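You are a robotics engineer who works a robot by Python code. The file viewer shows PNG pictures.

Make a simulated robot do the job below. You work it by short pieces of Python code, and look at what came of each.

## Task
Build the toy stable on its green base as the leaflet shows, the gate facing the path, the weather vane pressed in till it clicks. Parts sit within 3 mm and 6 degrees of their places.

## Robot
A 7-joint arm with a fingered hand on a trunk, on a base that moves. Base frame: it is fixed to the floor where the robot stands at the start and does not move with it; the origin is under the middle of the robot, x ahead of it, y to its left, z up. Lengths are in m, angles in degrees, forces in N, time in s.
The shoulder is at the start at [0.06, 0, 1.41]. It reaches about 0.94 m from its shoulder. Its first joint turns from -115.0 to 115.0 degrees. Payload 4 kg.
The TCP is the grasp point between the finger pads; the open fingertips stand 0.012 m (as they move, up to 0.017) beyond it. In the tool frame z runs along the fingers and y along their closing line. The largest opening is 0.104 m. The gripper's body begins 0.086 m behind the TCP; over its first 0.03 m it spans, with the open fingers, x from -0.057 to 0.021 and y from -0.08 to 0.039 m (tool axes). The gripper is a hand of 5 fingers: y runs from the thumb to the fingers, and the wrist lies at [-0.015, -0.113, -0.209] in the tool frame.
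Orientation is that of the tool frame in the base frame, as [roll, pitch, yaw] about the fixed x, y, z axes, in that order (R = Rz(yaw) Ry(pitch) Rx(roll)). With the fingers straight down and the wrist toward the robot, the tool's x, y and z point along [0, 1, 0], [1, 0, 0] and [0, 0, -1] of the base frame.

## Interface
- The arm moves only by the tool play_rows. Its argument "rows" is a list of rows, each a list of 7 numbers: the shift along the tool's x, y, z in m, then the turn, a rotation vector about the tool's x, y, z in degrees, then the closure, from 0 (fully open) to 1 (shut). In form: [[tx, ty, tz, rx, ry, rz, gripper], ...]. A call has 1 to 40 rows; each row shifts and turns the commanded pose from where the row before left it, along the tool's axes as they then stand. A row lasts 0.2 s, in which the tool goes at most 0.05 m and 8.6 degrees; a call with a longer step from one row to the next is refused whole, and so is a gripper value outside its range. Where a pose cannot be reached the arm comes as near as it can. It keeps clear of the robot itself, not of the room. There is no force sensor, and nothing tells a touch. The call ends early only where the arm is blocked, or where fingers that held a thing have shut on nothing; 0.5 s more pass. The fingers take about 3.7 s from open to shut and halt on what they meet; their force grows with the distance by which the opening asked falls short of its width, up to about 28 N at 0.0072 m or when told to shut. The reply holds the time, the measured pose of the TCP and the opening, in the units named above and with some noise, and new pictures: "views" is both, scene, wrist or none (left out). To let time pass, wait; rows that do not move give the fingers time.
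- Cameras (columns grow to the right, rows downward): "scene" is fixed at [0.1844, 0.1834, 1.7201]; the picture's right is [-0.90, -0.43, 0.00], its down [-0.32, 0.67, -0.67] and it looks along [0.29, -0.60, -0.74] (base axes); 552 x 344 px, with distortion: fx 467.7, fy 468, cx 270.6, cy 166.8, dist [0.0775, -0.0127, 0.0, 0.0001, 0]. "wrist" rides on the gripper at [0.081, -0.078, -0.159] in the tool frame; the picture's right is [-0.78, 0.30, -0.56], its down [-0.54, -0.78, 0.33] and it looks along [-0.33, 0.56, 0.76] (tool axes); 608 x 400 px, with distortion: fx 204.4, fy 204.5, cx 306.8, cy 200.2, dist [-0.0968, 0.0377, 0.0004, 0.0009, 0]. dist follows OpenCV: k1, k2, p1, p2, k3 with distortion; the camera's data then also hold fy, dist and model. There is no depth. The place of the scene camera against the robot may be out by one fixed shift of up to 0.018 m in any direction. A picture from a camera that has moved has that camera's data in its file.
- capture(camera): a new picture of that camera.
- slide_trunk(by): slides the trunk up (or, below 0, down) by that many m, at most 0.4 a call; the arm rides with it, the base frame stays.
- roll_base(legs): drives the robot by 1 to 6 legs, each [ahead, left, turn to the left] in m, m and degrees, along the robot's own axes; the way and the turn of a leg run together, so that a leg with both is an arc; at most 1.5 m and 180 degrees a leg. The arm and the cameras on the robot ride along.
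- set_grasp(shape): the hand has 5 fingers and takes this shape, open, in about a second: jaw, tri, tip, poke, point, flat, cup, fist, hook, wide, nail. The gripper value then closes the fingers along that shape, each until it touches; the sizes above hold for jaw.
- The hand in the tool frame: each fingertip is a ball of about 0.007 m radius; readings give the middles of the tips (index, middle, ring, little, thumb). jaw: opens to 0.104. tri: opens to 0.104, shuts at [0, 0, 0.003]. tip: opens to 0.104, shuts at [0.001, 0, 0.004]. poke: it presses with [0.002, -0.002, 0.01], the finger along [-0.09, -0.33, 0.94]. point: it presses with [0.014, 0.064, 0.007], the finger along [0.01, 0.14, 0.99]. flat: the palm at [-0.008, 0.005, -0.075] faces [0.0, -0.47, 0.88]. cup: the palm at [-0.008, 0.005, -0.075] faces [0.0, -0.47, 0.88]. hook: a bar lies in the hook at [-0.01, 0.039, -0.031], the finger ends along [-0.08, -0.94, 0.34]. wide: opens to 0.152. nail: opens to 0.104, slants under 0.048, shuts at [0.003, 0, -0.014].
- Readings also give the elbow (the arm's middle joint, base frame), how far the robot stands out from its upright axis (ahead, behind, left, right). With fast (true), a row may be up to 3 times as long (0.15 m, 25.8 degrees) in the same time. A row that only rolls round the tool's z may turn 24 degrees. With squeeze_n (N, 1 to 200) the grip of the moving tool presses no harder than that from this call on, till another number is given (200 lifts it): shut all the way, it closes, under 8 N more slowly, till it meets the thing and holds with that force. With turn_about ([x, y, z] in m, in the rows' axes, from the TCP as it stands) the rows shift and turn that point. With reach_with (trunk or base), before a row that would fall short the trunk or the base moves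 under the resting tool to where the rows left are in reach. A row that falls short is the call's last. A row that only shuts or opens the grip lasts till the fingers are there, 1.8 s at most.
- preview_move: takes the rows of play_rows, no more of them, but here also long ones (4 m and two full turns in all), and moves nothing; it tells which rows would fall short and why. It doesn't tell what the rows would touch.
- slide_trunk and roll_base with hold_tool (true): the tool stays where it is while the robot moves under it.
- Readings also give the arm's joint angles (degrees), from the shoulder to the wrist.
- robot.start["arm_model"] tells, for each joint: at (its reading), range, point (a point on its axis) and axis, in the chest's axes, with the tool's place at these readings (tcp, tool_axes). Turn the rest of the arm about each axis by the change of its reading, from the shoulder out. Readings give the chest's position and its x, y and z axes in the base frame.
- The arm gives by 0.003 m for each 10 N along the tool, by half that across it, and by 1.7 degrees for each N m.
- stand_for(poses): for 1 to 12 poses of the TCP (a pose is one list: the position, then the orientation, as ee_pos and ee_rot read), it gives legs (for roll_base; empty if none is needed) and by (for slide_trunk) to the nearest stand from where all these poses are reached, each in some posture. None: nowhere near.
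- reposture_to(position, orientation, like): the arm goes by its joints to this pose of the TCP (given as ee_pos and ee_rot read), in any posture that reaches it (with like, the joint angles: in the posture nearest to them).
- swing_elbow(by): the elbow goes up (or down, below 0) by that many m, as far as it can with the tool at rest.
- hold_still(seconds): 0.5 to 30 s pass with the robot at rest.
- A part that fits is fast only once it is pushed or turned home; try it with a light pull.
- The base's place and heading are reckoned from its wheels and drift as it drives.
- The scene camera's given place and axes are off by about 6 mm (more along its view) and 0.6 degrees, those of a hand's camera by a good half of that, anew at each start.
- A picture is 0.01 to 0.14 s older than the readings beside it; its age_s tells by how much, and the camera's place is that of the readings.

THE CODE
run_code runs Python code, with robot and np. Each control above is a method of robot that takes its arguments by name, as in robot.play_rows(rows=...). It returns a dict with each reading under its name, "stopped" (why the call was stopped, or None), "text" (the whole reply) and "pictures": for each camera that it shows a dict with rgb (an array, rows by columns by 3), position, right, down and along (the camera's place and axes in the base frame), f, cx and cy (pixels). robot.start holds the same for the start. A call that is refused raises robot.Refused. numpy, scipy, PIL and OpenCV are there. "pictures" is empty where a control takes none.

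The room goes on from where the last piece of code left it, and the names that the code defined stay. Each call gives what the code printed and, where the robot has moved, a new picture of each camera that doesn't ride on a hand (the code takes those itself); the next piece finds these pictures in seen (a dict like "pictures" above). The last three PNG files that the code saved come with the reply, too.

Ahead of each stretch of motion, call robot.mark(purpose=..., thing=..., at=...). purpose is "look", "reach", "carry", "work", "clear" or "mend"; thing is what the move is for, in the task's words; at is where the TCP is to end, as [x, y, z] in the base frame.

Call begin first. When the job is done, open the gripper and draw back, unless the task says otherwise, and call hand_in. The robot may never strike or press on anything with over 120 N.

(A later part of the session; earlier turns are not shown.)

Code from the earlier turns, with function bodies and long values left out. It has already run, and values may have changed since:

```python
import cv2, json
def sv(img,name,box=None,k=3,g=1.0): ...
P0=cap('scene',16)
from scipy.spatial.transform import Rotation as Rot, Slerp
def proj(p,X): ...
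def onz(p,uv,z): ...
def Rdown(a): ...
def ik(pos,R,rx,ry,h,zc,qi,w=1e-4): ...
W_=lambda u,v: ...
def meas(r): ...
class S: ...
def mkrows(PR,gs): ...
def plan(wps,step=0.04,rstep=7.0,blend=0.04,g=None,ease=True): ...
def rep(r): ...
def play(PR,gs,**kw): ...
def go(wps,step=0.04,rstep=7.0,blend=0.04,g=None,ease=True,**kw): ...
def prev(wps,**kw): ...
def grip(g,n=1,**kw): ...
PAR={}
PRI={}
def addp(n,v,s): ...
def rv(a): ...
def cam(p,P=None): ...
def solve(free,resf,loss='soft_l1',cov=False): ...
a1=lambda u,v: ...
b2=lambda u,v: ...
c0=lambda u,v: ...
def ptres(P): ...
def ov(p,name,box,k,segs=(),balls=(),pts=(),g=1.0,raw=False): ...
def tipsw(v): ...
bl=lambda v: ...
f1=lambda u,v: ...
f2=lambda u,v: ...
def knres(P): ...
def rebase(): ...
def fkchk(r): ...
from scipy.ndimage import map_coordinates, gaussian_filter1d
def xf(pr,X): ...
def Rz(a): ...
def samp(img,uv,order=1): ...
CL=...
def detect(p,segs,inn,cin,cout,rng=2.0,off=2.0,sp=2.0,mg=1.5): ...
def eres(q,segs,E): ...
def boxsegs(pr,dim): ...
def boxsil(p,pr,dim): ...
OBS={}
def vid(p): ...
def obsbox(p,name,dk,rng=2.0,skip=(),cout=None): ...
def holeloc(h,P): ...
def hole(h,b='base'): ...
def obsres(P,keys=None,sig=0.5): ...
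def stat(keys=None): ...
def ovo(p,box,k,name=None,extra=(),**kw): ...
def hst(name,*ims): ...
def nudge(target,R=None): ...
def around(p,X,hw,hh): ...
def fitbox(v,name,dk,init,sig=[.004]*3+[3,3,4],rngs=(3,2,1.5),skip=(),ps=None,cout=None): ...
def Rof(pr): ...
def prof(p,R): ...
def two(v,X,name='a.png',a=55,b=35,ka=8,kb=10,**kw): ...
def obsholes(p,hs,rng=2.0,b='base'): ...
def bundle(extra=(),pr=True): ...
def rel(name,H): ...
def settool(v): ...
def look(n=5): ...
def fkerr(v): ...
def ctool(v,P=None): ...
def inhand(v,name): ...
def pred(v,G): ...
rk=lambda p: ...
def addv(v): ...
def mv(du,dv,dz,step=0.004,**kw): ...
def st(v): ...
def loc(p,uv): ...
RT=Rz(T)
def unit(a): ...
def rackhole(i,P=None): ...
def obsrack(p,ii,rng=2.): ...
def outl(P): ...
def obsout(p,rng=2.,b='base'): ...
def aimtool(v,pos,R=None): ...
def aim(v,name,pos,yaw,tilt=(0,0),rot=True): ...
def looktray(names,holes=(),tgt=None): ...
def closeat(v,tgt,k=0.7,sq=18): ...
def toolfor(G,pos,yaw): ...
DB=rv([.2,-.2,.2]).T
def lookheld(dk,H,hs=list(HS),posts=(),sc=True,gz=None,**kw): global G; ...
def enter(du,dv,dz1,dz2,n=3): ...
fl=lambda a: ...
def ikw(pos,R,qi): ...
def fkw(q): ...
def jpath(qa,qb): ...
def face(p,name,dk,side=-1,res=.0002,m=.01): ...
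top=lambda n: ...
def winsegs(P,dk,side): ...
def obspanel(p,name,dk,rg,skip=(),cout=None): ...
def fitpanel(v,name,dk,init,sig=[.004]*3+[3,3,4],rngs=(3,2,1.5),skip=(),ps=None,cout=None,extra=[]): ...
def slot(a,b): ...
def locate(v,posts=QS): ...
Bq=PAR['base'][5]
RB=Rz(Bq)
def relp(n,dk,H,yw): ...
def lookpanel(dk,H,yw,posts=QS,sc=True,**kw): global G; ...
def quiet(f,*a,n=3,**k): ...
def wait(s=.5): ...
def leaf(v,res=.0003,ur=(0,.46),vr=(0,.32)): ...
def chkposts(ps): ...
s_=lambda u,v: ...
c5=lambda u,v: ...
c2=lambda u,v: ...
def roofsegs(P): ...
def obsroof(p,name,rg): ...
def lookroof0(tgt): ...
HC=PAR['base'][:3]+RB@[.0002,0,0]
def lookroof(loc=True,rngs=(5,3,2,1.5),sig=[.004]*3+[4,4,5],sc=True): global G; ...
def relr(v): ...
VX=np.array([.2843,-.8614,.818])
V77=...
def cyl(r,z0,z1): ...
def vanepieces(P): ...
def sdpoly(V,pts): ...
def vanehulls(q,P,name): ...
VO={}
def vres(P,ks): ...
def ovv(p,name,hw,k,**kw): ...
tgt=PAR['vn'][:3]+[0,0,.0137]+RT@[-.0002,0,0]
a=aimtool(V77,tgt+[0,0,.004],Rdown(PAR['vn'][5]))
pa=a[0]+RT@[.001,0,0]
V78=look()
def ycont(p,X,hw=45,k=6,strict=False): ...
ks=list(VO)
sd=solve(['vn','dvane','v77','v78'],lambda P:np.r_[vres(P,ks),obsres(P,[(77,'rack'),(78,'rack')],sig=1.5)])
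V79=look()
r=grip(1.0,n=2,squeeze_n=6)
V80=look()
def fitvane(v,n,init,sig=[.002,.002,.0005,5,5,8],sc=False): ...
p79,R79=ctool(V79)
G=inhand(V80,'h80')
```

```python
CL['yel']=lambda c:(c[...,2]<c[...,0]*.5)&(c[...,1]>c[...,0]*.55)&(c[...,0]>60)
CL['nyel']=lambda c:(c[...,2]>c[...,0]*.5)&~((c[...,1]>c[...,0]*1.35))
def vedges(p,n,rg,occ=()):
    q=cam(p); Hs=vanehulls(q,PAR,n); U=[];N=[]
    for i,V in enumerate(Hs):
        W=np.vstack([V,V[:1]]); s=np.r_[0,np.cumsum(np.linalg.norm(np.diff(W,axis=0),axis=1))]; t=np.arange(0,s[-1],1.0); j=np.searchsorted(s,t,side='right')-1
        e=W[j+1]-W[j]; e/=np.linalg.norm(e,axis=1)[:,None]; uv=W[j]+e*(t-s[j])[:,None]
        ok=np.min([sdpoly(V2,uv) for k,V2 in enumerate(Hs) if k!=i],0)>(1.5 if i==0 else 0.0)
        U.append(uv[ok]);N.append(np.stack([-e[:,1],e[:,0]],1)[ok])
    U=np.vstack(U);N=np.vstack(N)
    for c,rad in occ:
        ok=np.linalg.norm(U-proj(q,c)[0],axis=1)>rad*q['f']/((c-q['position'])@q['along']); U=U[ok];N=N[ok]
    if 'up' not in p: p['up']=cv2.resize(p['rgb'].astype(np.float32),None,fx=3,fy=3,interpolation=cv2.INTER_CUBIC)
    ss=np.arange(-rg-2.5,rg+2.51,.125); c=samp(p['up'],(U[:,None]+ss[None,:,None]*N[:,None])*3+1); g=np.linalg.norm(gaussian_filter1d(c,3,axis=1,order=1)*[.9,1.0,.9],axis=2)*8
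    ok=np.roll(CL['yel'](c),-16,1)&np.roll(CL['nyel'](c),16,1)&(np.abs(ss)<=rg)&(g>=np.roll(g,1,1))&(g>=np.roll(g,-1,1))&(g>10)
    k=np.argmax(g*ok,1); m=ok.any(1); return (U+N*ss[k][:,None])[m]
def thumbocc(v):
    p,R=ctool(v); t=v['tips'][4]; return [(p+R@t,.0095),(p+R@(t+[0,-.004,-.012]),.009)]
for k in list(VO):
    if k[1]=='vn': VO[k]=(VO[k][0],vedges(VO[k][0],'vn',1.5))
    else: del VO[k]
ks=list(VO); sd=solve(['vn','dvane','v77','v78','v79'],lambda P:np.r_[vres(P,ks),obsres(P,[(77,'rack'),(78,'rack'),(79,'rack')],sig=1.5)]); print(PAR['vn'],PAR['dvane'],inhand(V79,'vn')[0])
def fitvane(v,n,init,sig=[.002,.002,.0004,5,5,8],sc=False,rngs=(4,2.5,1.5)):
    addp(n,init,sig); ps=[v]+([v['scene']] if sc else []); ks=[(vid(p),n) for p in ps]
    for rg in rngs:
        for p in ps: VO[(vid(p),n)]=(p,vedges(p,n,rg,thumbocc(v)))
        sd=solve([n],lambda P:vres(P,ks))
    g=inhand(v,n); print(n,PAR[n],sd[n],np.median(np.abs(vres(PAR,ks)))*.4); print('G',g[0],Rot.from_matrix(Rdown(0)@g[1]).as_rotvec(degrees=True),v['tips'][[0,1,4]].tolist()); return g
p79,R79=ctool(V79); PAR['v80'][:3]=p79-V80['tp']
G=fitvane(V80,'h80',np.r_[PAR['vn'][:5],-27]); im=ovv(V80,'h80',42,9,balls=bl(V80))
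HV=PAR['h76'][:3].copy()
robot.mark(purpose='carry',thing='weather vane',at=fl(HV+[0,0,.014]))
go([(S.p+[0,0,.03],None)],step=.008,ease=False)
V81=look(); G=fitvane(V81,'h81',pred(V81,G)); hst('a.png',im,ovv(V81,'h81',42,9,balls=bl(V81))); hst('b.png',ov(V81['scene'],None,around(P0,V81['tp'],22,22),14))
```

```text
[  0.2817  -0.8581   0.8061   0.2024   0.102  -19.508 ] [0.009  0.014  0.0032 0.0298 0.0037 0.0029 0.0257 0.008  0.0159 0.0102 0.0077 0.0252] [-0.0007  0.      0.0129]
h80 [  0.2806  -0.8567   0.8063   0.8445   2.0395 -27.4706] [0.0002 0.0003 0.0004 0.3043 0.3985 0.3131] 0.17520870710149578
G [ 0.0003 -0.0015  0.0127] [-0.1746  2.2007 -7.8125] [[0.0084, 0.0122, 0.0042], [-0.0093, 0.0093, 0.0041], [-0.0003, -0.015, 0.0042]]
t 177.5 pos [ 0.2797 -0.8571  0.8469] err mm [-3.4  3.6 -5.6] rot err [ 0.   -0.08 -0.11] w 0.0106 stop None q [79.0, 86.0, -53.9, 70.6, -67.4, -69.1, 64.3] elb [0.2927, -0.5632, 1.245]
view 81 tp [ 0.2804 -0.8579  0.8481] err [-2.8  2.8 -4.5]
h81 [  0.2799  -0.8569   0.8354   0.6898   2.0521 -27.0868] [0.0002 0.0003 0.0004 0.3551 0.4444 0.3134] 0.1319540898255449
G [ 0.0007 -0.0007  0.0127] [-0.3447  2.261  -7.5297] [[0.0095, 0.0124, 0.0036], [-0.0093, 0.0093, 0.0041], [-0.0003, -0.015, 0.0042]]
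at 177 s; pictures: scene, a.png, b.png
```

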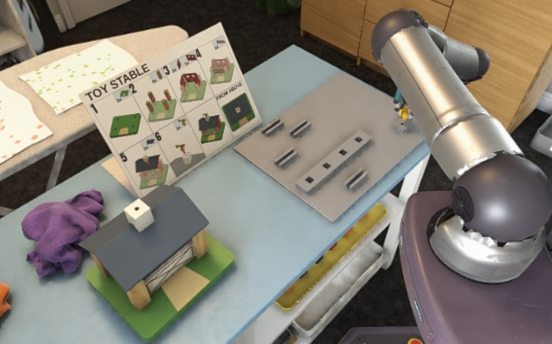

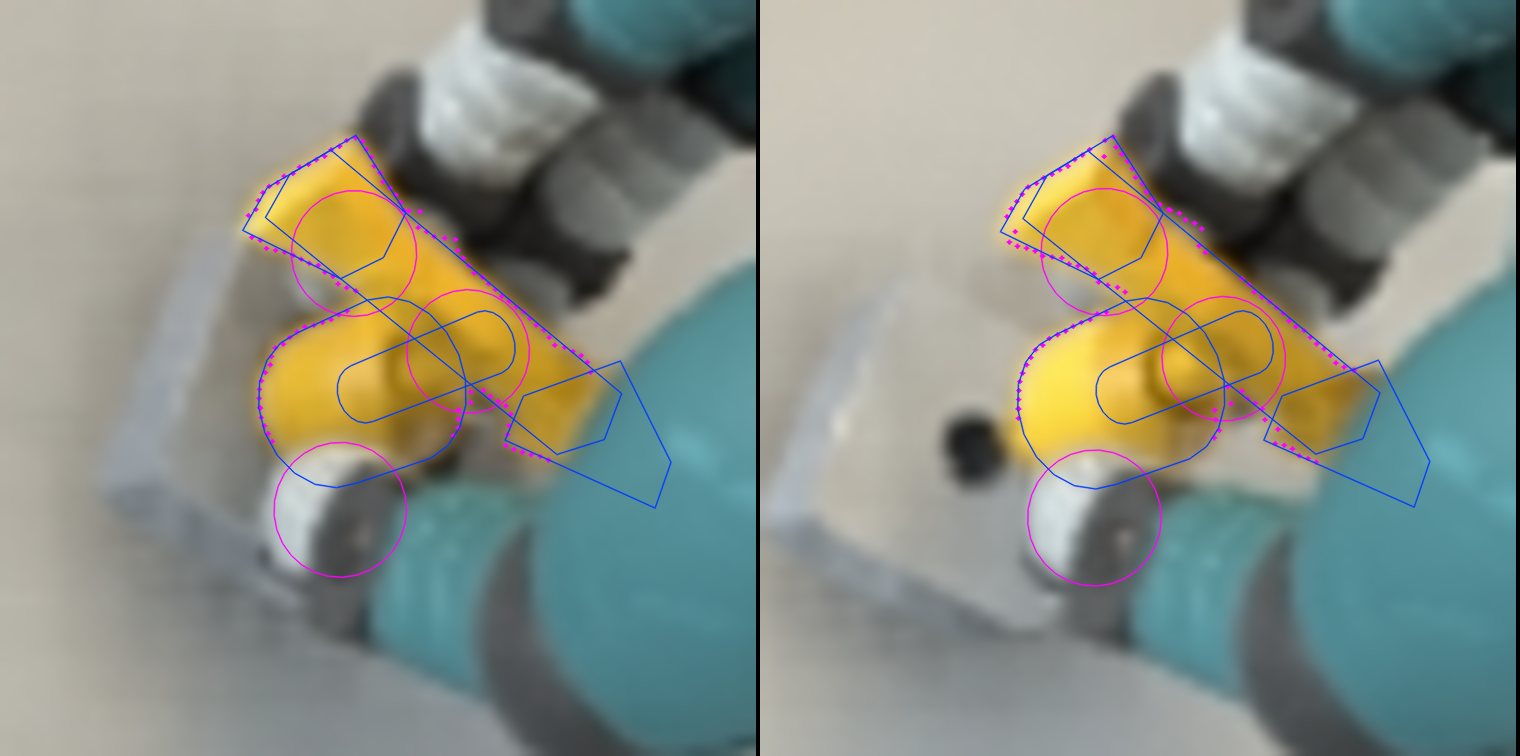

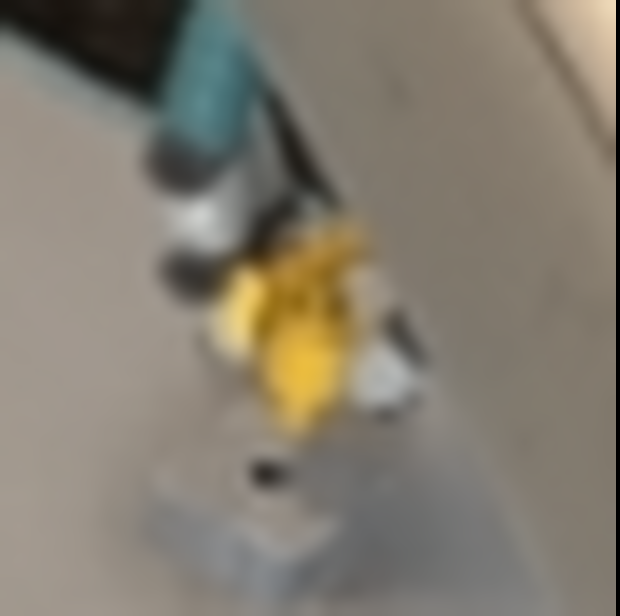

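```python
def darkc(p,X,hw=9,k=8):
    bx=around(p,X,hw,hw); g=cv2.resize(p['rgb'][bx[1]:bx[3],bx[0]:bx[2],0].astype(np.float32),None,fx=k,fy=k,interpolation=cv2.INTER_CUBIC)
    m=g<(g.min()+np.percentile(g,75))/2; yy,xx=np.nonzero(m); return (np.array([xx.mean(),yy.mean()])+.5)/k-.5+bx[:2],np.sqrt(m.sum()/np.pi)*2/k
for rg in(3,1.5): obsrack(V81,[2,3],rg); solve(['v81'],lambda P:obsres(P,[(81,'rack')]))
uv,dm=darkc(V81,PAR['vn'][:3]); print(PAR['v81'],RT.T@(onz(cam(V81),uv,PAR['vn'][2])-PAR['vn'][:3]),dm)
PAR['RF'][:]=PAR['h76']; PRI['RF'][1][2]=.0002
for rg in(2,1.5):
    ks=obsroof(V81['scene'],'RF',rg); solve(['RF'],lambda P:obsres(P,ks))
rel('RF',HC); H=PAR['RF'][:3].copy(); yw=Bq
tp,tR=toolfor(G,H+[0,0,.028],yw); tp=tp-np.array([-.003,.0015,-.0015]); tR=DB@tR
wp=[(S.p+[0,0,.06],None),(np.r_[(S.p[:2]+tp[:2])/2,1.06],tR),(np.r_[tp[:2],1.065],tR),(tp,None)]
r=prev(wp,blend=.06)
def lookv(sc=True):
    global G
    v=look(); n='h%d'%v['id']; v['h']=n
    for rg in (3,1.5):
        ks=obsroof(v,'RF',rg); solve(['v%d'%v['id']],lambda P:obsres(P,ks))
    stat(ks); print(PAR['v%d'%v['id']]); G=fitvane(v,n,pred(v,G),sc=sc); rel(n,H); print('pin tip',np.round(RB.T@(xf(PAR[n],[0,0,-.012])-H)*1e3,1)); st(v); return v
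def showv(v):
    c=[(xf(PAR['RF'],cyl(.0042,0,0)[i]),xf(PAR['RF'],cyl(.0042,0,0)[(i+1)%20])) for i in range(20)]+list(OBS[(v['id'],'RF','c')][1](PAR))
    hst('a.png',ovv(v,v['h'],50,9,segs=c),ovv(v['scene'],v['h'],25,14,segs=c))
if 'every row' in r['text']:
    go(wp,blend=.06,step=.045); V82=lookv(sc=False); showv(V82)
```

```text
[ 0.0015  0.0016  0.0001 -0.0072  0.009   0.0156] [-0.0001  0.0009  0.    ] 7.333108235746568
rel mm (u,v,z) [ -1.2   1.  189.1] tilt [-0.32 -0.13] dyaw -0.39
every row is in reach
fingertips at the last pose, as now bent (base frame): [[0.674, -0.187, 1.03], [0.669, -0.204, 1.03], [0.65, -0.217, 1.098], [0.647, -0.229, 1.103], [0.646, -0.191, 1.03]]
t 182.2 pos [ 0.6594 -0.192   1.0327] err mm [-3.9  2.5 -2.4] rot err [ 0.41 -0.16 -0.14] w 0.0105 stop None q [-27.6, 57.8, -61.5, 97.6, -95.9, -26.0, 142.2] elb [0.2531, -0.0459, 1.4064]
view 82 tp [ 0.6595 -0.1904  1.032 ] err [-3.8  4.  -3.1]
(82, 'RF') 104 mean -0.01 mad 0.16
(82, 'RF', 'c') 58 mean -0.08 mad 0.23
[-0.0001 -0.0004  0.0003 -0.0896  0.0417 -0.0883]
h82 [  0.6587  -0.1906   1.0193  -0.0665   0.8589 -13.9794] [0.0003 0.0003 0.0004 0.3186 0.5177 0.3226] 0.23780211516512484
G [ 0.0001 -0.0012  0.0129] [-0.4357  2.9837 -4.8529] [[0.0075, 0.0123, 0.0042], [-0.0092, 0.0099, 0.0036], [-0.0011, -0.0148, 0.0032]]
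rel mm (u,v,z) [-1.8  1.1 26.5] tilt [-0.31  0.81] dyaw 2.42
pin tip [-2.   1.  14.5]
tool rel [-1.1  1.1 39.4] cmd rel [ 3.6 -1.3 42.2] diff [-4.8  2.4 -2.8] [[0.0075, 0.0123, 0.0042], [-0.0092, 0.0099, 0.0036], [-0.0011, -0.0148, 0.0032]]
at 182 s; pictures: scene, a.png
```

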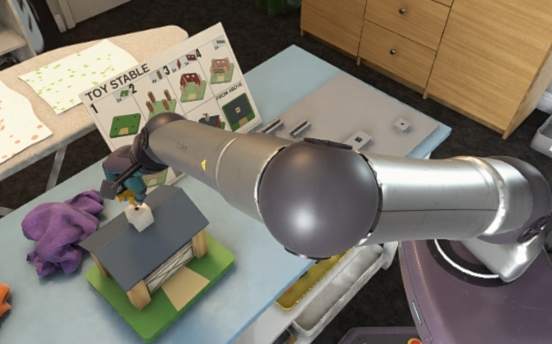

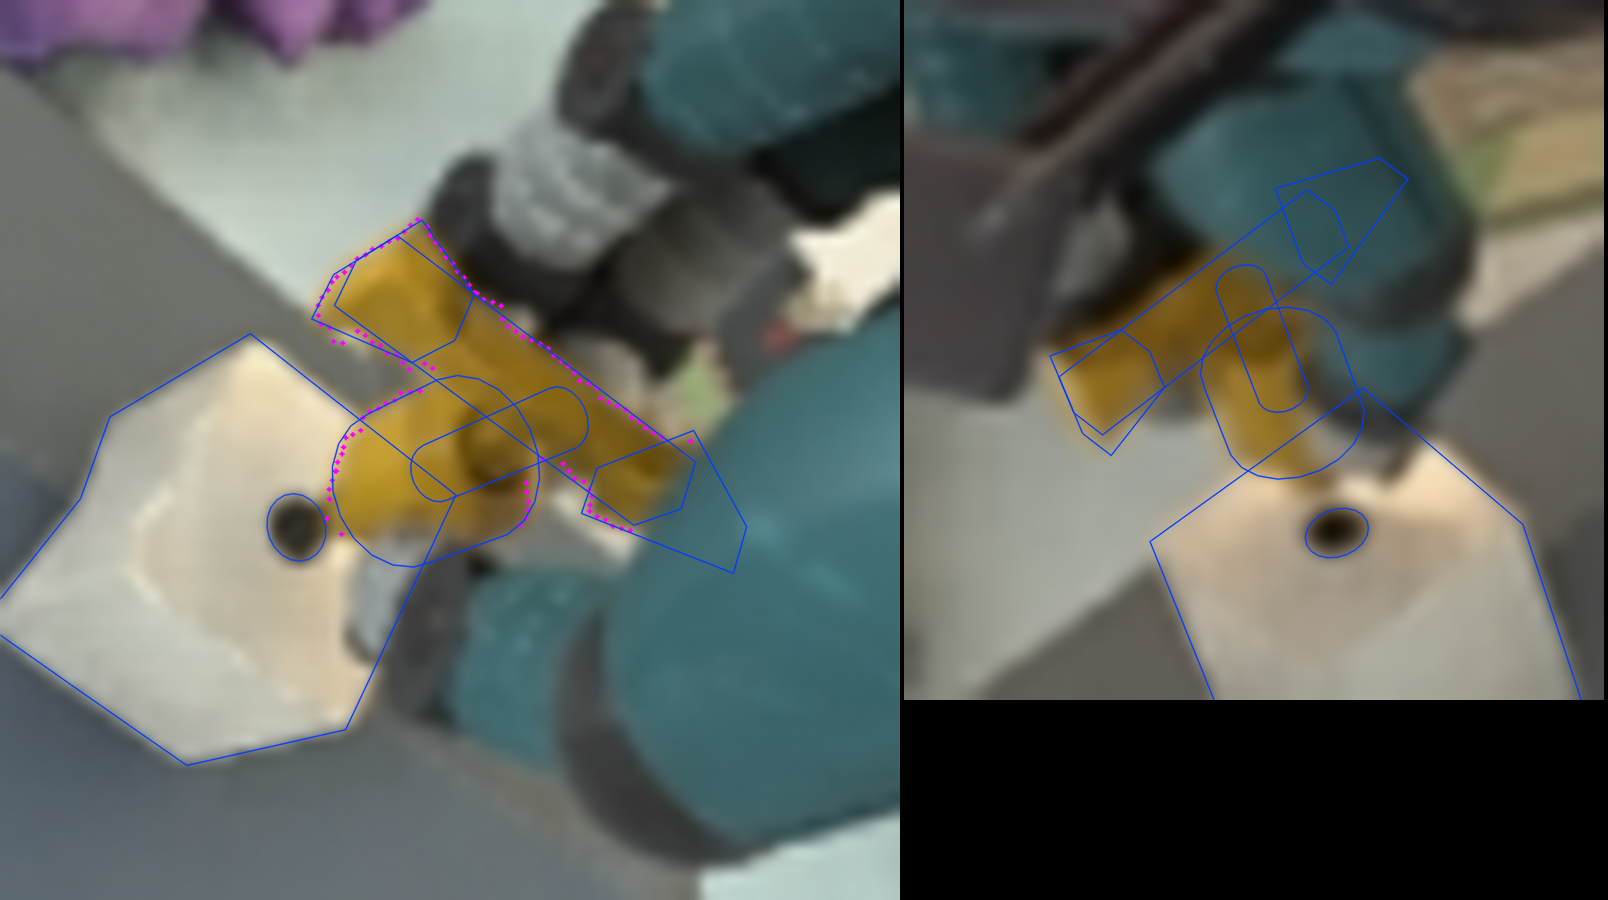

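```python
go([aim(V82,'h82',H+[0,0,.016]+RB@[-.0003,.0004,0],yw,tilt=PAR['h82'][3:5]*.4)],step=.005,rstep=3,ease=False)
G[0][2]=.0128; V83=quiet(lookv,sc=False,n=6); showv(V83)
```

```text
t 183.5 pos [ 0.6621 -0.192   1.0217] err mm [-2.3  3.6 -2.9] rot err [ 0.11 -0.11 -0.12] w 0.0121 stop None q [-28.1, 59.9, -61.5, 97.5, -95.6, -24.6, 145.5] elb [0.2537, -0.0399, 1.3933]
[-0.001  -0.      0.0004 -0.0846  0.0839 -0.0397]
h83 [  0.6603  -0.192    1.0085   2.0176  -0.1547 -16.021 ] [0.0003 0.0003 0.0004 0.3428 0.5079 0.315 ] 0.28664207206370507
G [ 0.0006 -0.0011  0.0131] [ 1.8165  2.9273 -4.2392] [[0.0095, 0.0121, 0.0027], [-0.0088, 0.0095, 0.0036], [0.0, -0.0144, 0.0029]]
rel mm (u,v,z) [ 0.1  0.2 15.6] tilt [1.98 0.42] dyaw 0.38
pin tip [0.  0.6 3.6]
tool rel [ 0.7 -0.4 28.8] cmd rel [ 5.1 -2.1 31.7] diff [-4.4  1.6 -3. ] [[0.0095, 0.0121, 0.0027], [-0.0088, 0.0095, 0.0036], [0.0, -0.0144, 0.0029]]
at 183 s; pictures: scene, a.png
```

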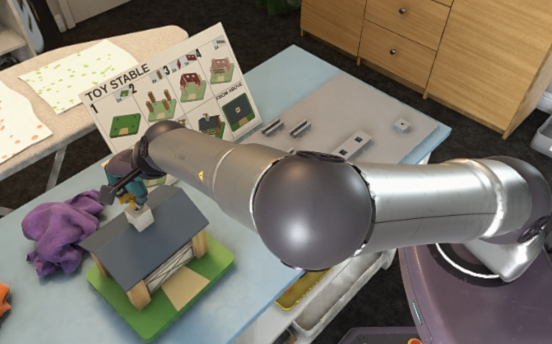

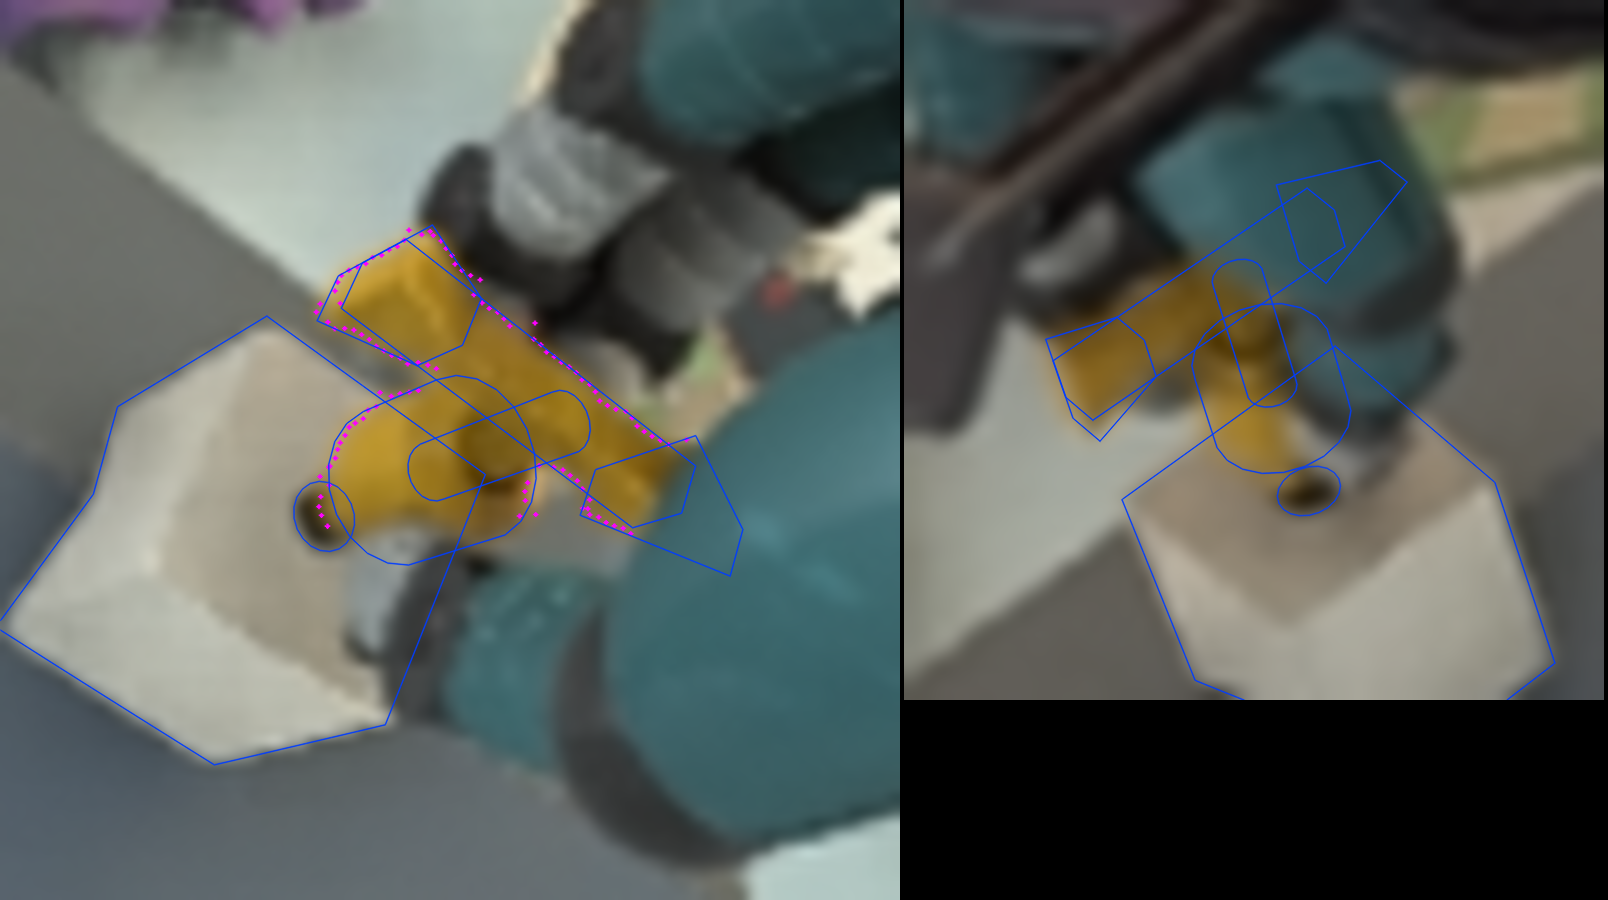

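```python
_vp=vanepieces
def vanepieces(P): return _vp(P)+[np.vstack([cyl(.0034,-.010,.001),cyl(.0024,-.012,-.012)])]
G[0][2]=.0128; G=fitvane(V83,'h83',pred(V83,G),rngs=(2,1.5)); tip=RB.T@(xf(PAR['h83'],[0,0,-.012])-H)*1e3; print(tip)
enter(float(np.clip(-tip[0]*.8,-.7,.7)),float(np.clip(-tip[1]*.8,-.7,.7)),-1.5,-5)
G[0][2]=.0128; V84=quiet(lookv,sc=False,n=6); showv(V84)
```

```text
h83 [  0.6604  -0.1923   1.0085   1.8243  -0.386  -16.1859] [0.0002 0.0002 0.0004 0.2786 0.3783 0.3044] 0.26130395042739857
G [ 0.0004 -0.001   0.0131] [ 1.6807  2.6586 -4.4009] [[0.0095, 0.0121, 0.0027], [-0.0088, 0.0095, 0.0036], [0.0, -0.0144, 0.0029]]
[0.2404 0.3676 3.6   ]
t 184.5 pos [ 0.6622 -0.1937  1.0181] err mm [-1.9  2.1 -0. ] rot err [ 0.11 -0.11 -0.12] w 0.0122 stop None q [-27.6, 60.1, -60.8, 97.5, -94.5, -24.1, 144.5] elb [0.2579, -0.0419, 1.392]
[-0.0014 -0.0003 -0.0007 -0.0391  0.0697 -0.0882]
h84 [  0.6596  -0.1917   1.0041   4.8503   2.3077 -15.1098] [0.0002 0.0002 0.0004 0.2586 0.3442 0.3181] 0.31831011170721757
G [ 0.0015 -0.0023  0.0131] [ 4.0349  5.9149 -3.3928] [[0.0086, 0.0121, 0.0025], [-0.0088, 0.0095, 0.0036], [0.0, -0.0144, 0.0029]]
rel mm (u,v,z) [-0.7  0.3 11.2] tilt [4.   3.58] dyaw 1.29
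pin tip [-1.4  1.2 -0.7]
tool rel [ 1.2 -1.  24.5] cmd rel [ 4.9 -2.4 25.2] diff [-3.7  1.4 -0.8] [[0.0086, 0.0121, 0.0025], [-0.0088, 0.0095, 0.0036], [0.0, -0.0144, 0.0029]]
at 185 s; pictures: scene, a.png
```

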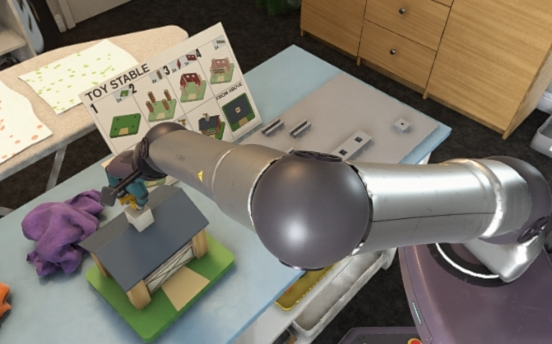

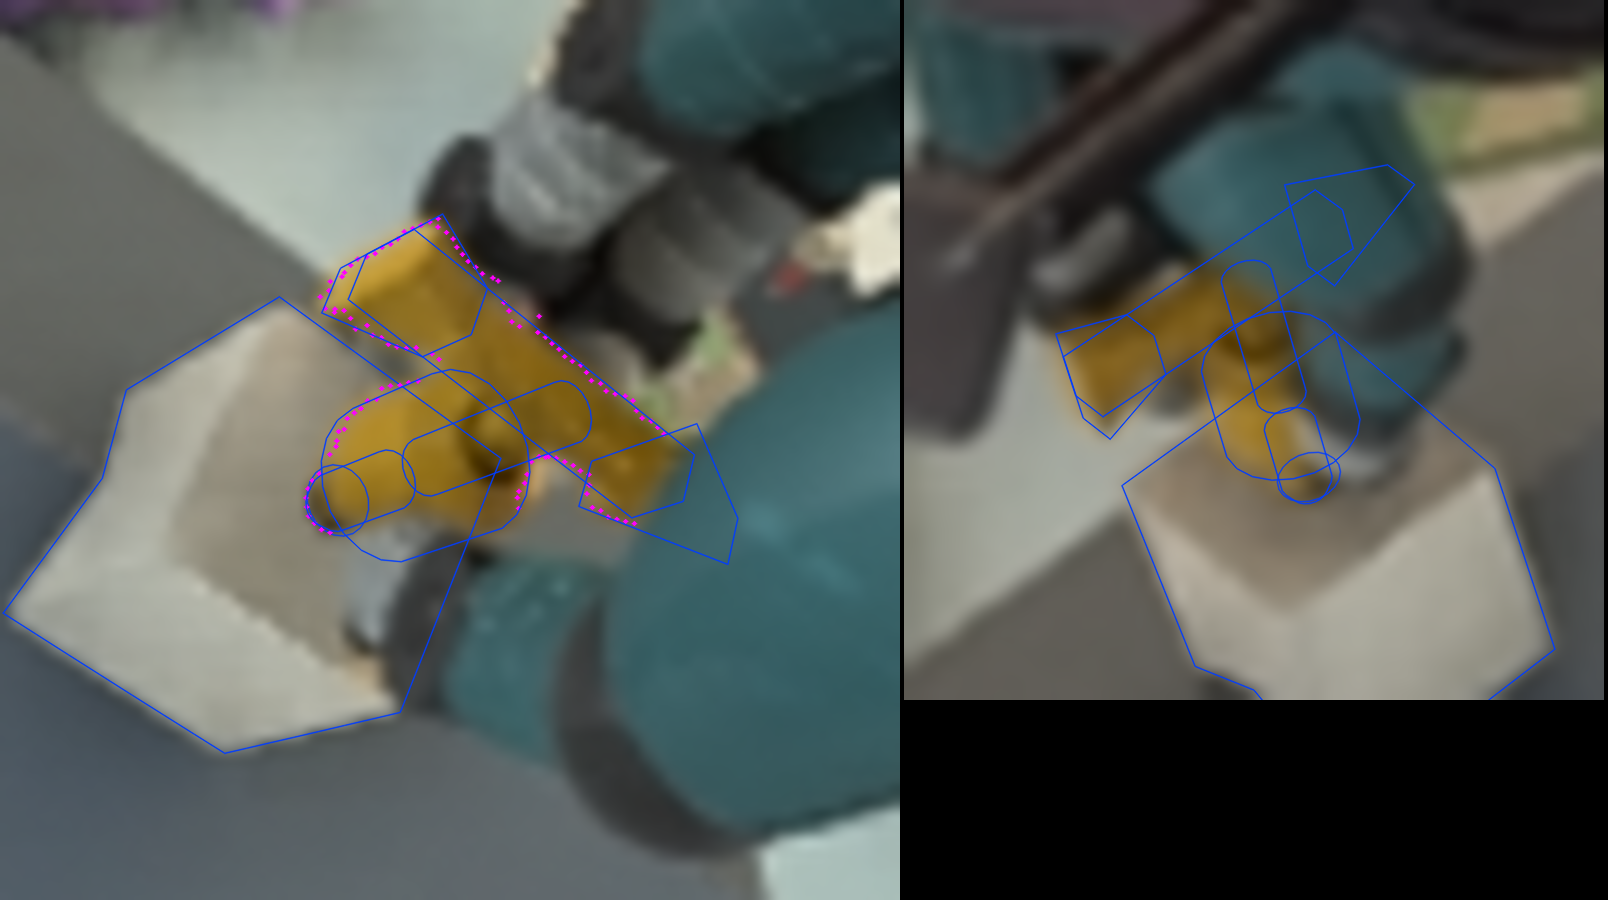

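```python
bx=(262,208,326,268)
hst('a.png',*[ov(v,None,bx,12,g=.8) for v in (V83,V84)])
bs=around(P0,H,16,16); hst('b.png',*[ov(v['scene'],None,bs,16,g=.8) for v in (V82,V83,V84)])
```

```text
at 185 s; pictures: a.png, b.png
```

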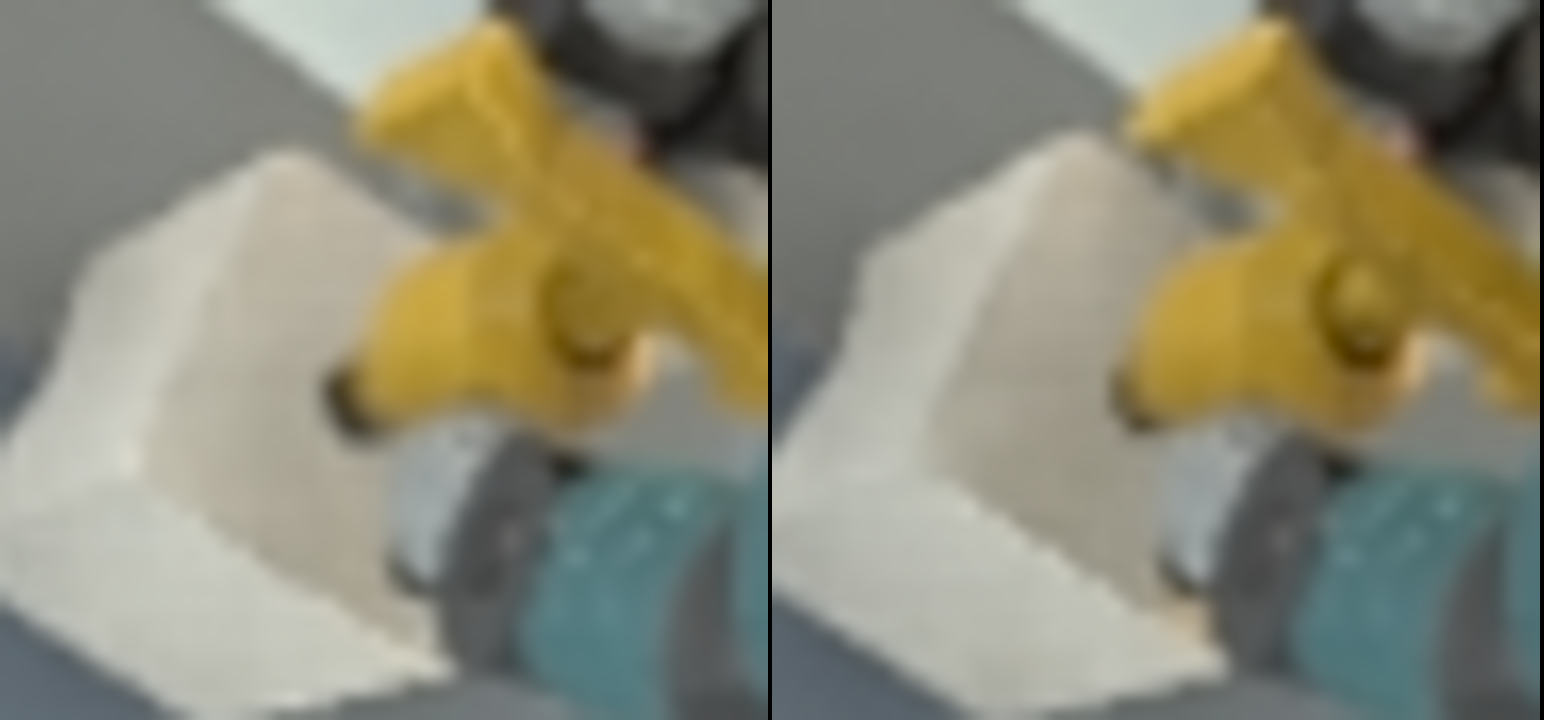

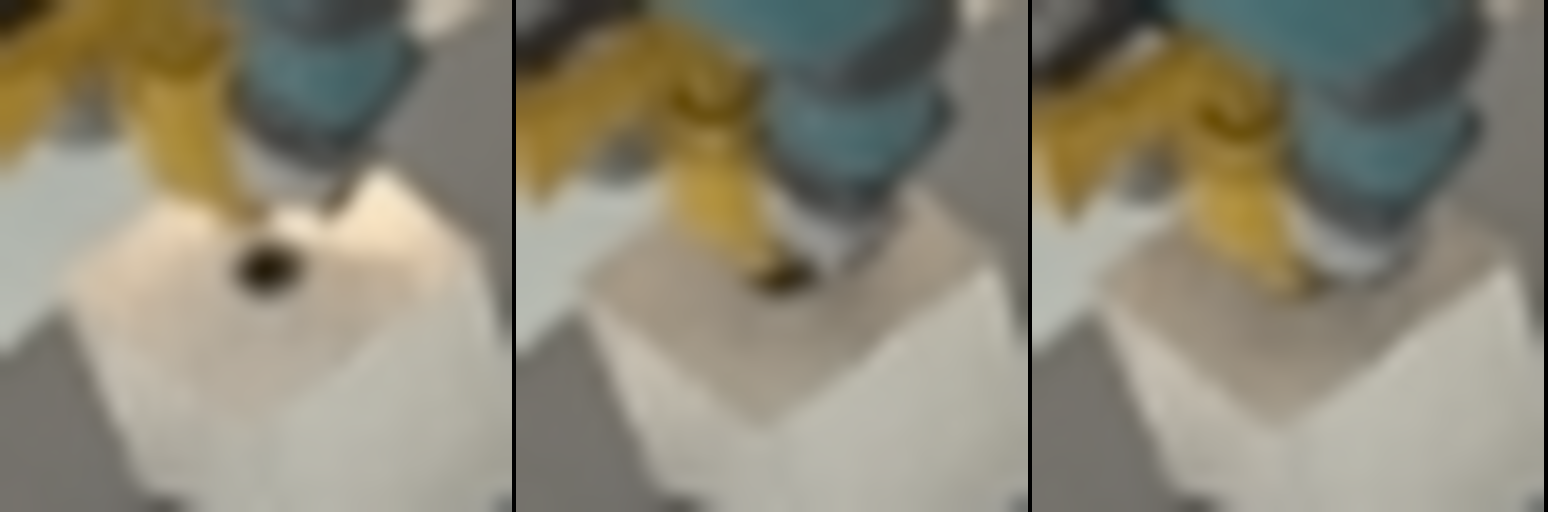

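```python
import inspect
V85=look()
hst('a.png',ov(V85,None,(262,208,326,268),12),ov(V85['scene'],None,around(P0,H,20,22),16))
sv(V85,'b.png',k=2)
```

```text
view 85 tp [ 0.6624 -0.1932  1.018 ] err [-1.7  2.6 -0.1]
at 185 s; pictures: a.png, b.png
```

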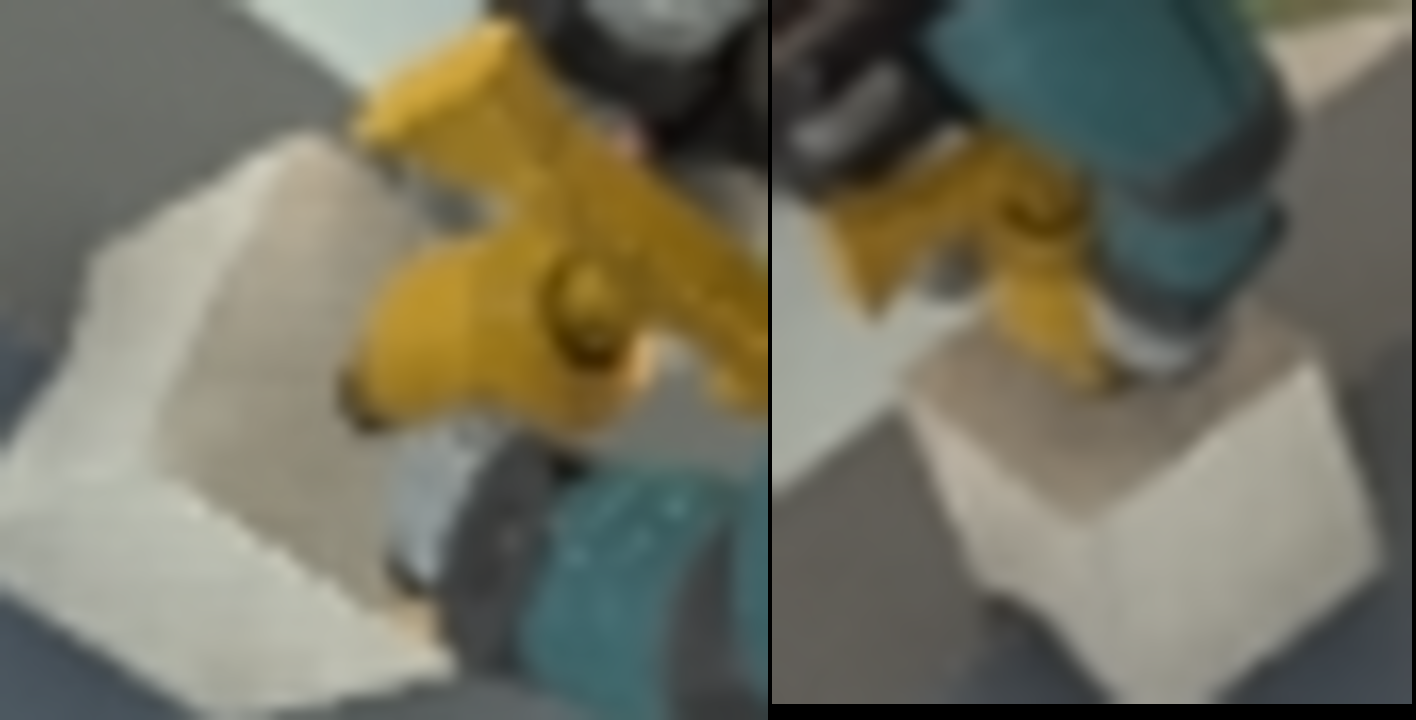

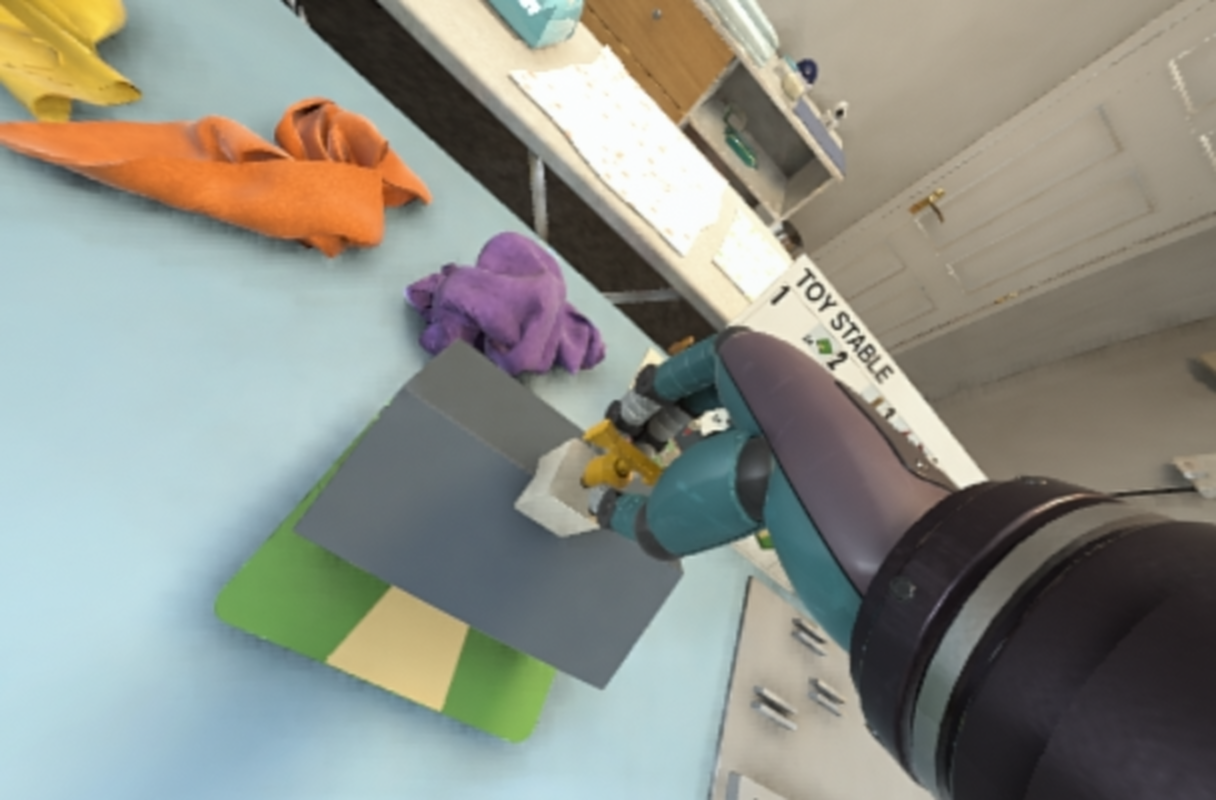

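```python
mv(-0.2,0.3,-5,step=.002)
V86=quiet(lookv,sc=False,n=6)
hst('a.png',ov(V86,None,(262,208,326,268),12),ov(V86['scene'],None,around(P0,H,20,22),16))
```

```text
t 185.6 pos [ 0.6626 -0.1942  1.0112] err mm [-1.4  1.3 -1.9] rot err [ 0.15  0.09 -0.12] w 0.0125 stop None q [-27.2, 60.5, -60.1, 97.3, -93.6, -23.7, 143.6] elb [0.2591, -0.0403, 1.3902]
[-0.0016 -0.0001  0.0012 -0.066   0.0813 -0.0525]
h86 [  0.6613  -0.1942   0.9988   0.0911  -0.1808 -16.1698] [0.0002 0.0002 0.0004 0.2696 0.4251 0.3043] 0.23241356138905483
G [-0.0004 -0.0001  0.0129] [ 0.0066  2.3547 -4.3924] [[0.0086, 0.0121, 0.0025], [-0.0088, 0.0095, 0.0036], [0.0, -0.0144, 0.0029]]
rel mm (u,v,z) [ 1.7 -1.7  5.9] tilt [ 0.14 -0.15] dyaw 0.23
pin tip [ 1.7 -1.6 -6.1]
tool rel [ 1.2 -1.3 18.8] cmd rel [ 4.7 -2.1 20.2] diff [-3.5  0.8 -1.5] [[0.0086, 0.0121, 0.0025], [-0.0088, 0.0095, 0.0036], [0.0, -0.0144, 0.0029]]
at 186 s; pictures: scene, a.png
```

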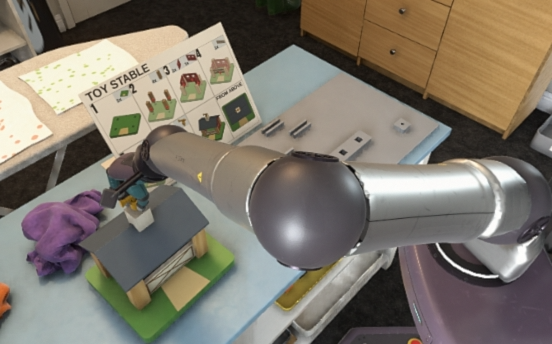

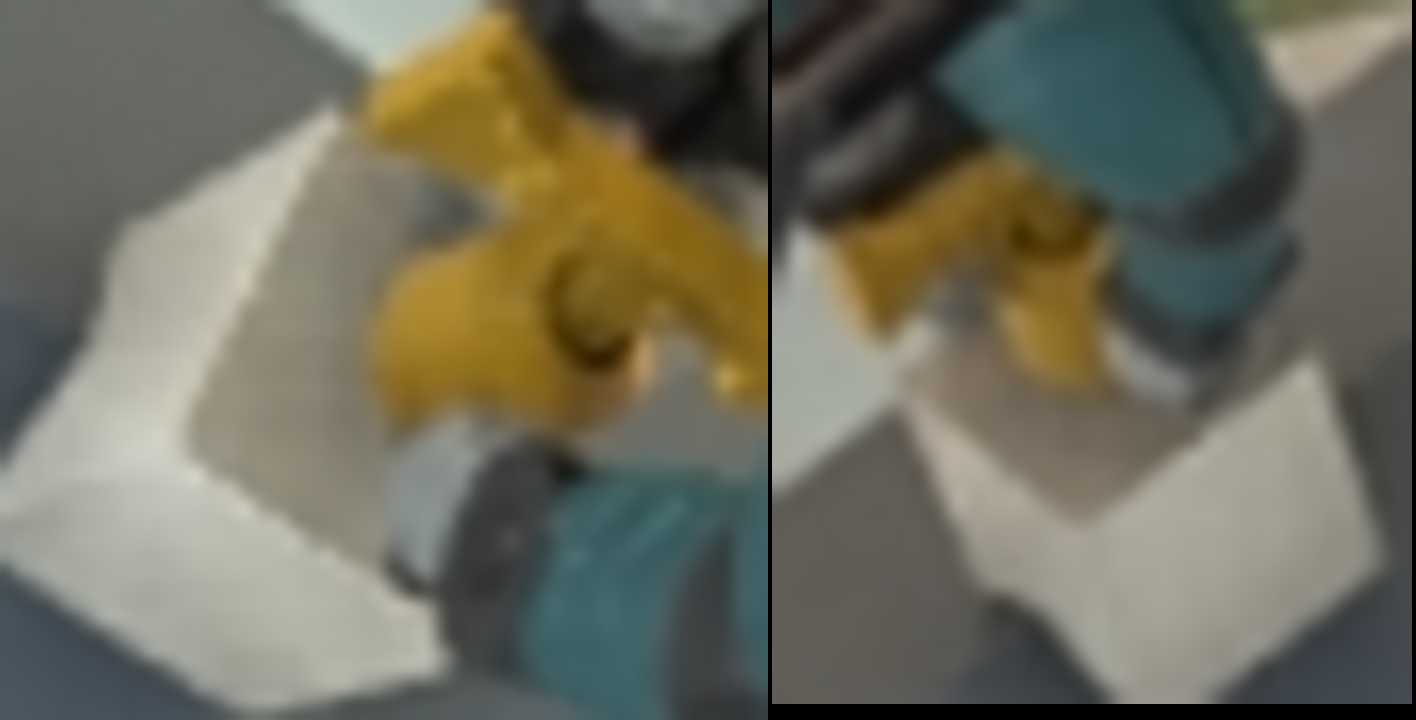

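```python
robot.mark(purpose='work',thing='weather vane',at=(S.p+[0,0,-.009]).tolist())
mv(0,0,-6,step=.0015,squeeze_n=12)
V87=quiet(lookv,sc=False,n=6)
hst('a.png',ov(V87,None,(262,208,326,268),12),ov(V87['scene'],None,around(P0,H,20,22),16))
```

```text
t 186.5 pos [ 0.6618 -0.193   1.0087] err mm [-2.2  2.5  1.6] rot err [ 0.05  0.11 -0.22] w 0.0104 stop None q [-26.9, 60.7, -59.6, 97.3, -92.8, -23.3, 143.0] elb [0.2608, -0.0422, 1.391]
[-0.0011 -0.001  -0.0007 -0.0892  0.0869 -0.0938]
h87 [  0.6621  -0.1942   0.9963  -0.0892  -0.1621 -18.7876] [0.0002 0.0003 0.0004 0.2777 0.393  0.3269] 0.22423292132745223
G [-0.      0.0006  0.0127] [-0.303   2.4122 -6.9071] [[0.0083, 0.0113, 0.0028], [-0.0085, 0.0084, 0.004], [0.0, -0.0141, 0.0025]]
rel mm (u,v,z) [ 2.4 -1.4  3.4] tilt [-0.04 -0.18] dyaw -2.39
pin tip [ 2.4 -1.4 -8.6]
tool rel [ 1.2 -1.5 16. ] cmd rel [ 4.7 -2.1 14.2] diff [-3.4  0.6  1.8] [[0.0083, 0.0113, 0.0028], [-0.0085, 0.0084, 0.004], [0.0, -0.0141, 0.0025]]
at 187 s; pictures: scene, a.png
```

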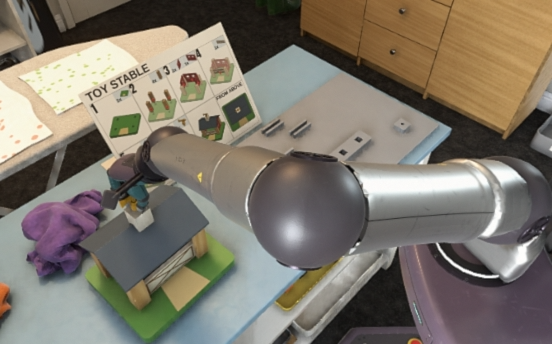

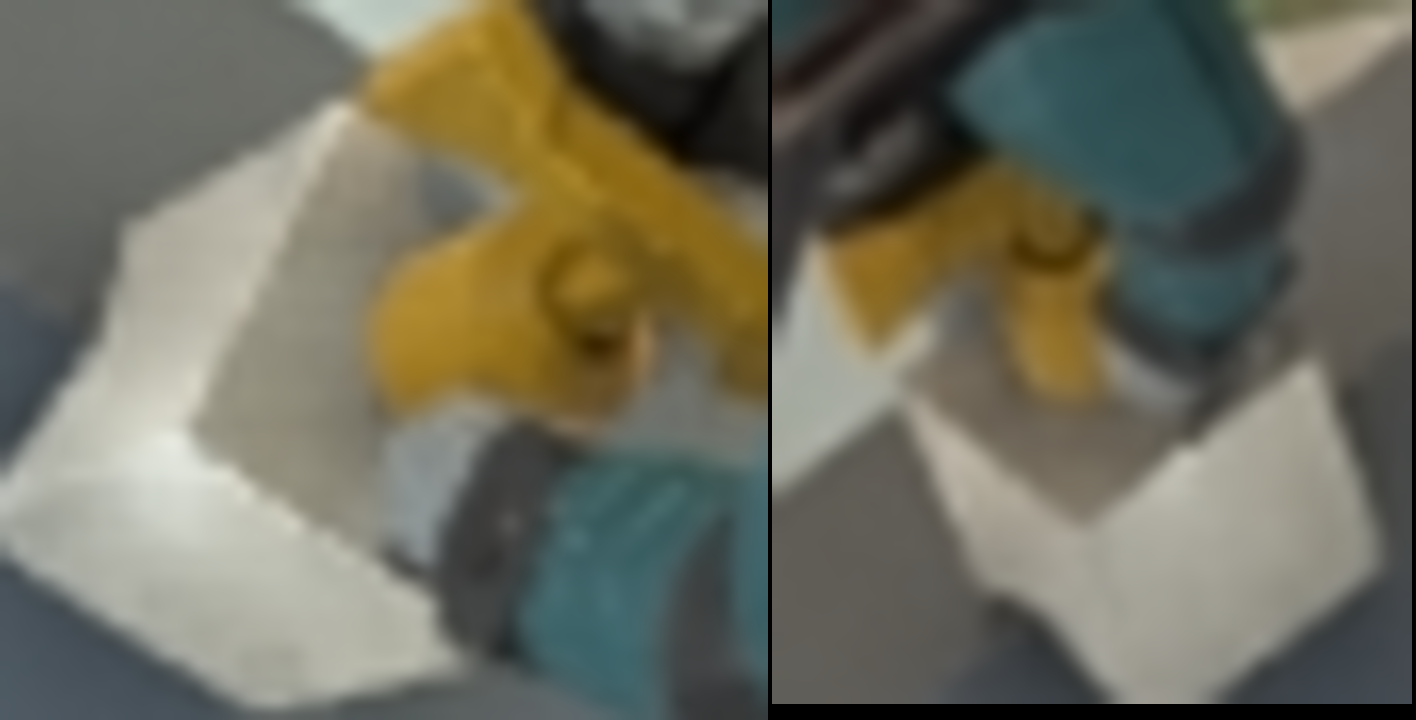

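```python
from scipy.spatial.transform import Rotation as Rot
print(V87['tips'])
Rn=Rot.from_euler('z',2,degrees=True).as_matrix()@S.R
go([(S.p+[0,0,-.0025],Rn)],step=.0013,ease=False)
V88=quiet(lookv,sc=False,n=6)
hst('a.png',ov(V88,None,(262,208,326,268),12),ov(V88['scene'],None,around(P0,H,20,22),16))
```

```text
[[ 0.0083  0.0113  0.0028]
 [-0.0085  0.0084  0.004 ]
 [-0.025  -0.0041 -0.0648]
 [-0.037  -0.0048 -0.0696]
 [ 0.     -0.0141  0.0025]]
t 187.4 pos [ 0.6613 -0.1939  1.006 ] err mm [-2.7  1.6  1.4] rot err [ 0.21 -0.12 -0.32] w 0.0104 stop None q [-25.7, 59.9, -58.0, 97.7, -89.5, -22.9, 137.1] elb [0.2622, -0.0488, 1.3963]
[-0.0005 -0.0015  0.     -0.1158  0.0731 -0.0526]
h88 [  0.6614  -0.1941   0.9934   0.4073   0.309  -17.1968] [0.0003 0.0002 0.0004 0.2832 0.4695 0.3269] 0.19782802489420448
G [0.0001 0.     0.0123] [-0.0645  2.9727 -7.2137] [[0.0083, 0.0113, 0.0028], [-0.0085, 0.0084, 0.004], [0.0016, -0.0145, 0.0021]]
rel mm (u,v,z) [ 1.7 -1.5  0.5] tilt [0.3  0.41] dyaw -0.8
pin tip [  1.6  -1.5 -11.5]
tool rel [ 1.1 -1.7 12.8] cmd rel [ 4.7 -2.1 11.7] diff [-3.5  0.3  1.1] [[0.0083, 0.0113, 0.0028], [-0.0085, 0.0084, 0.004], [0.0016, -0.0145, 0.0021]]
at 187 s; pictures: scene, a.png
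```

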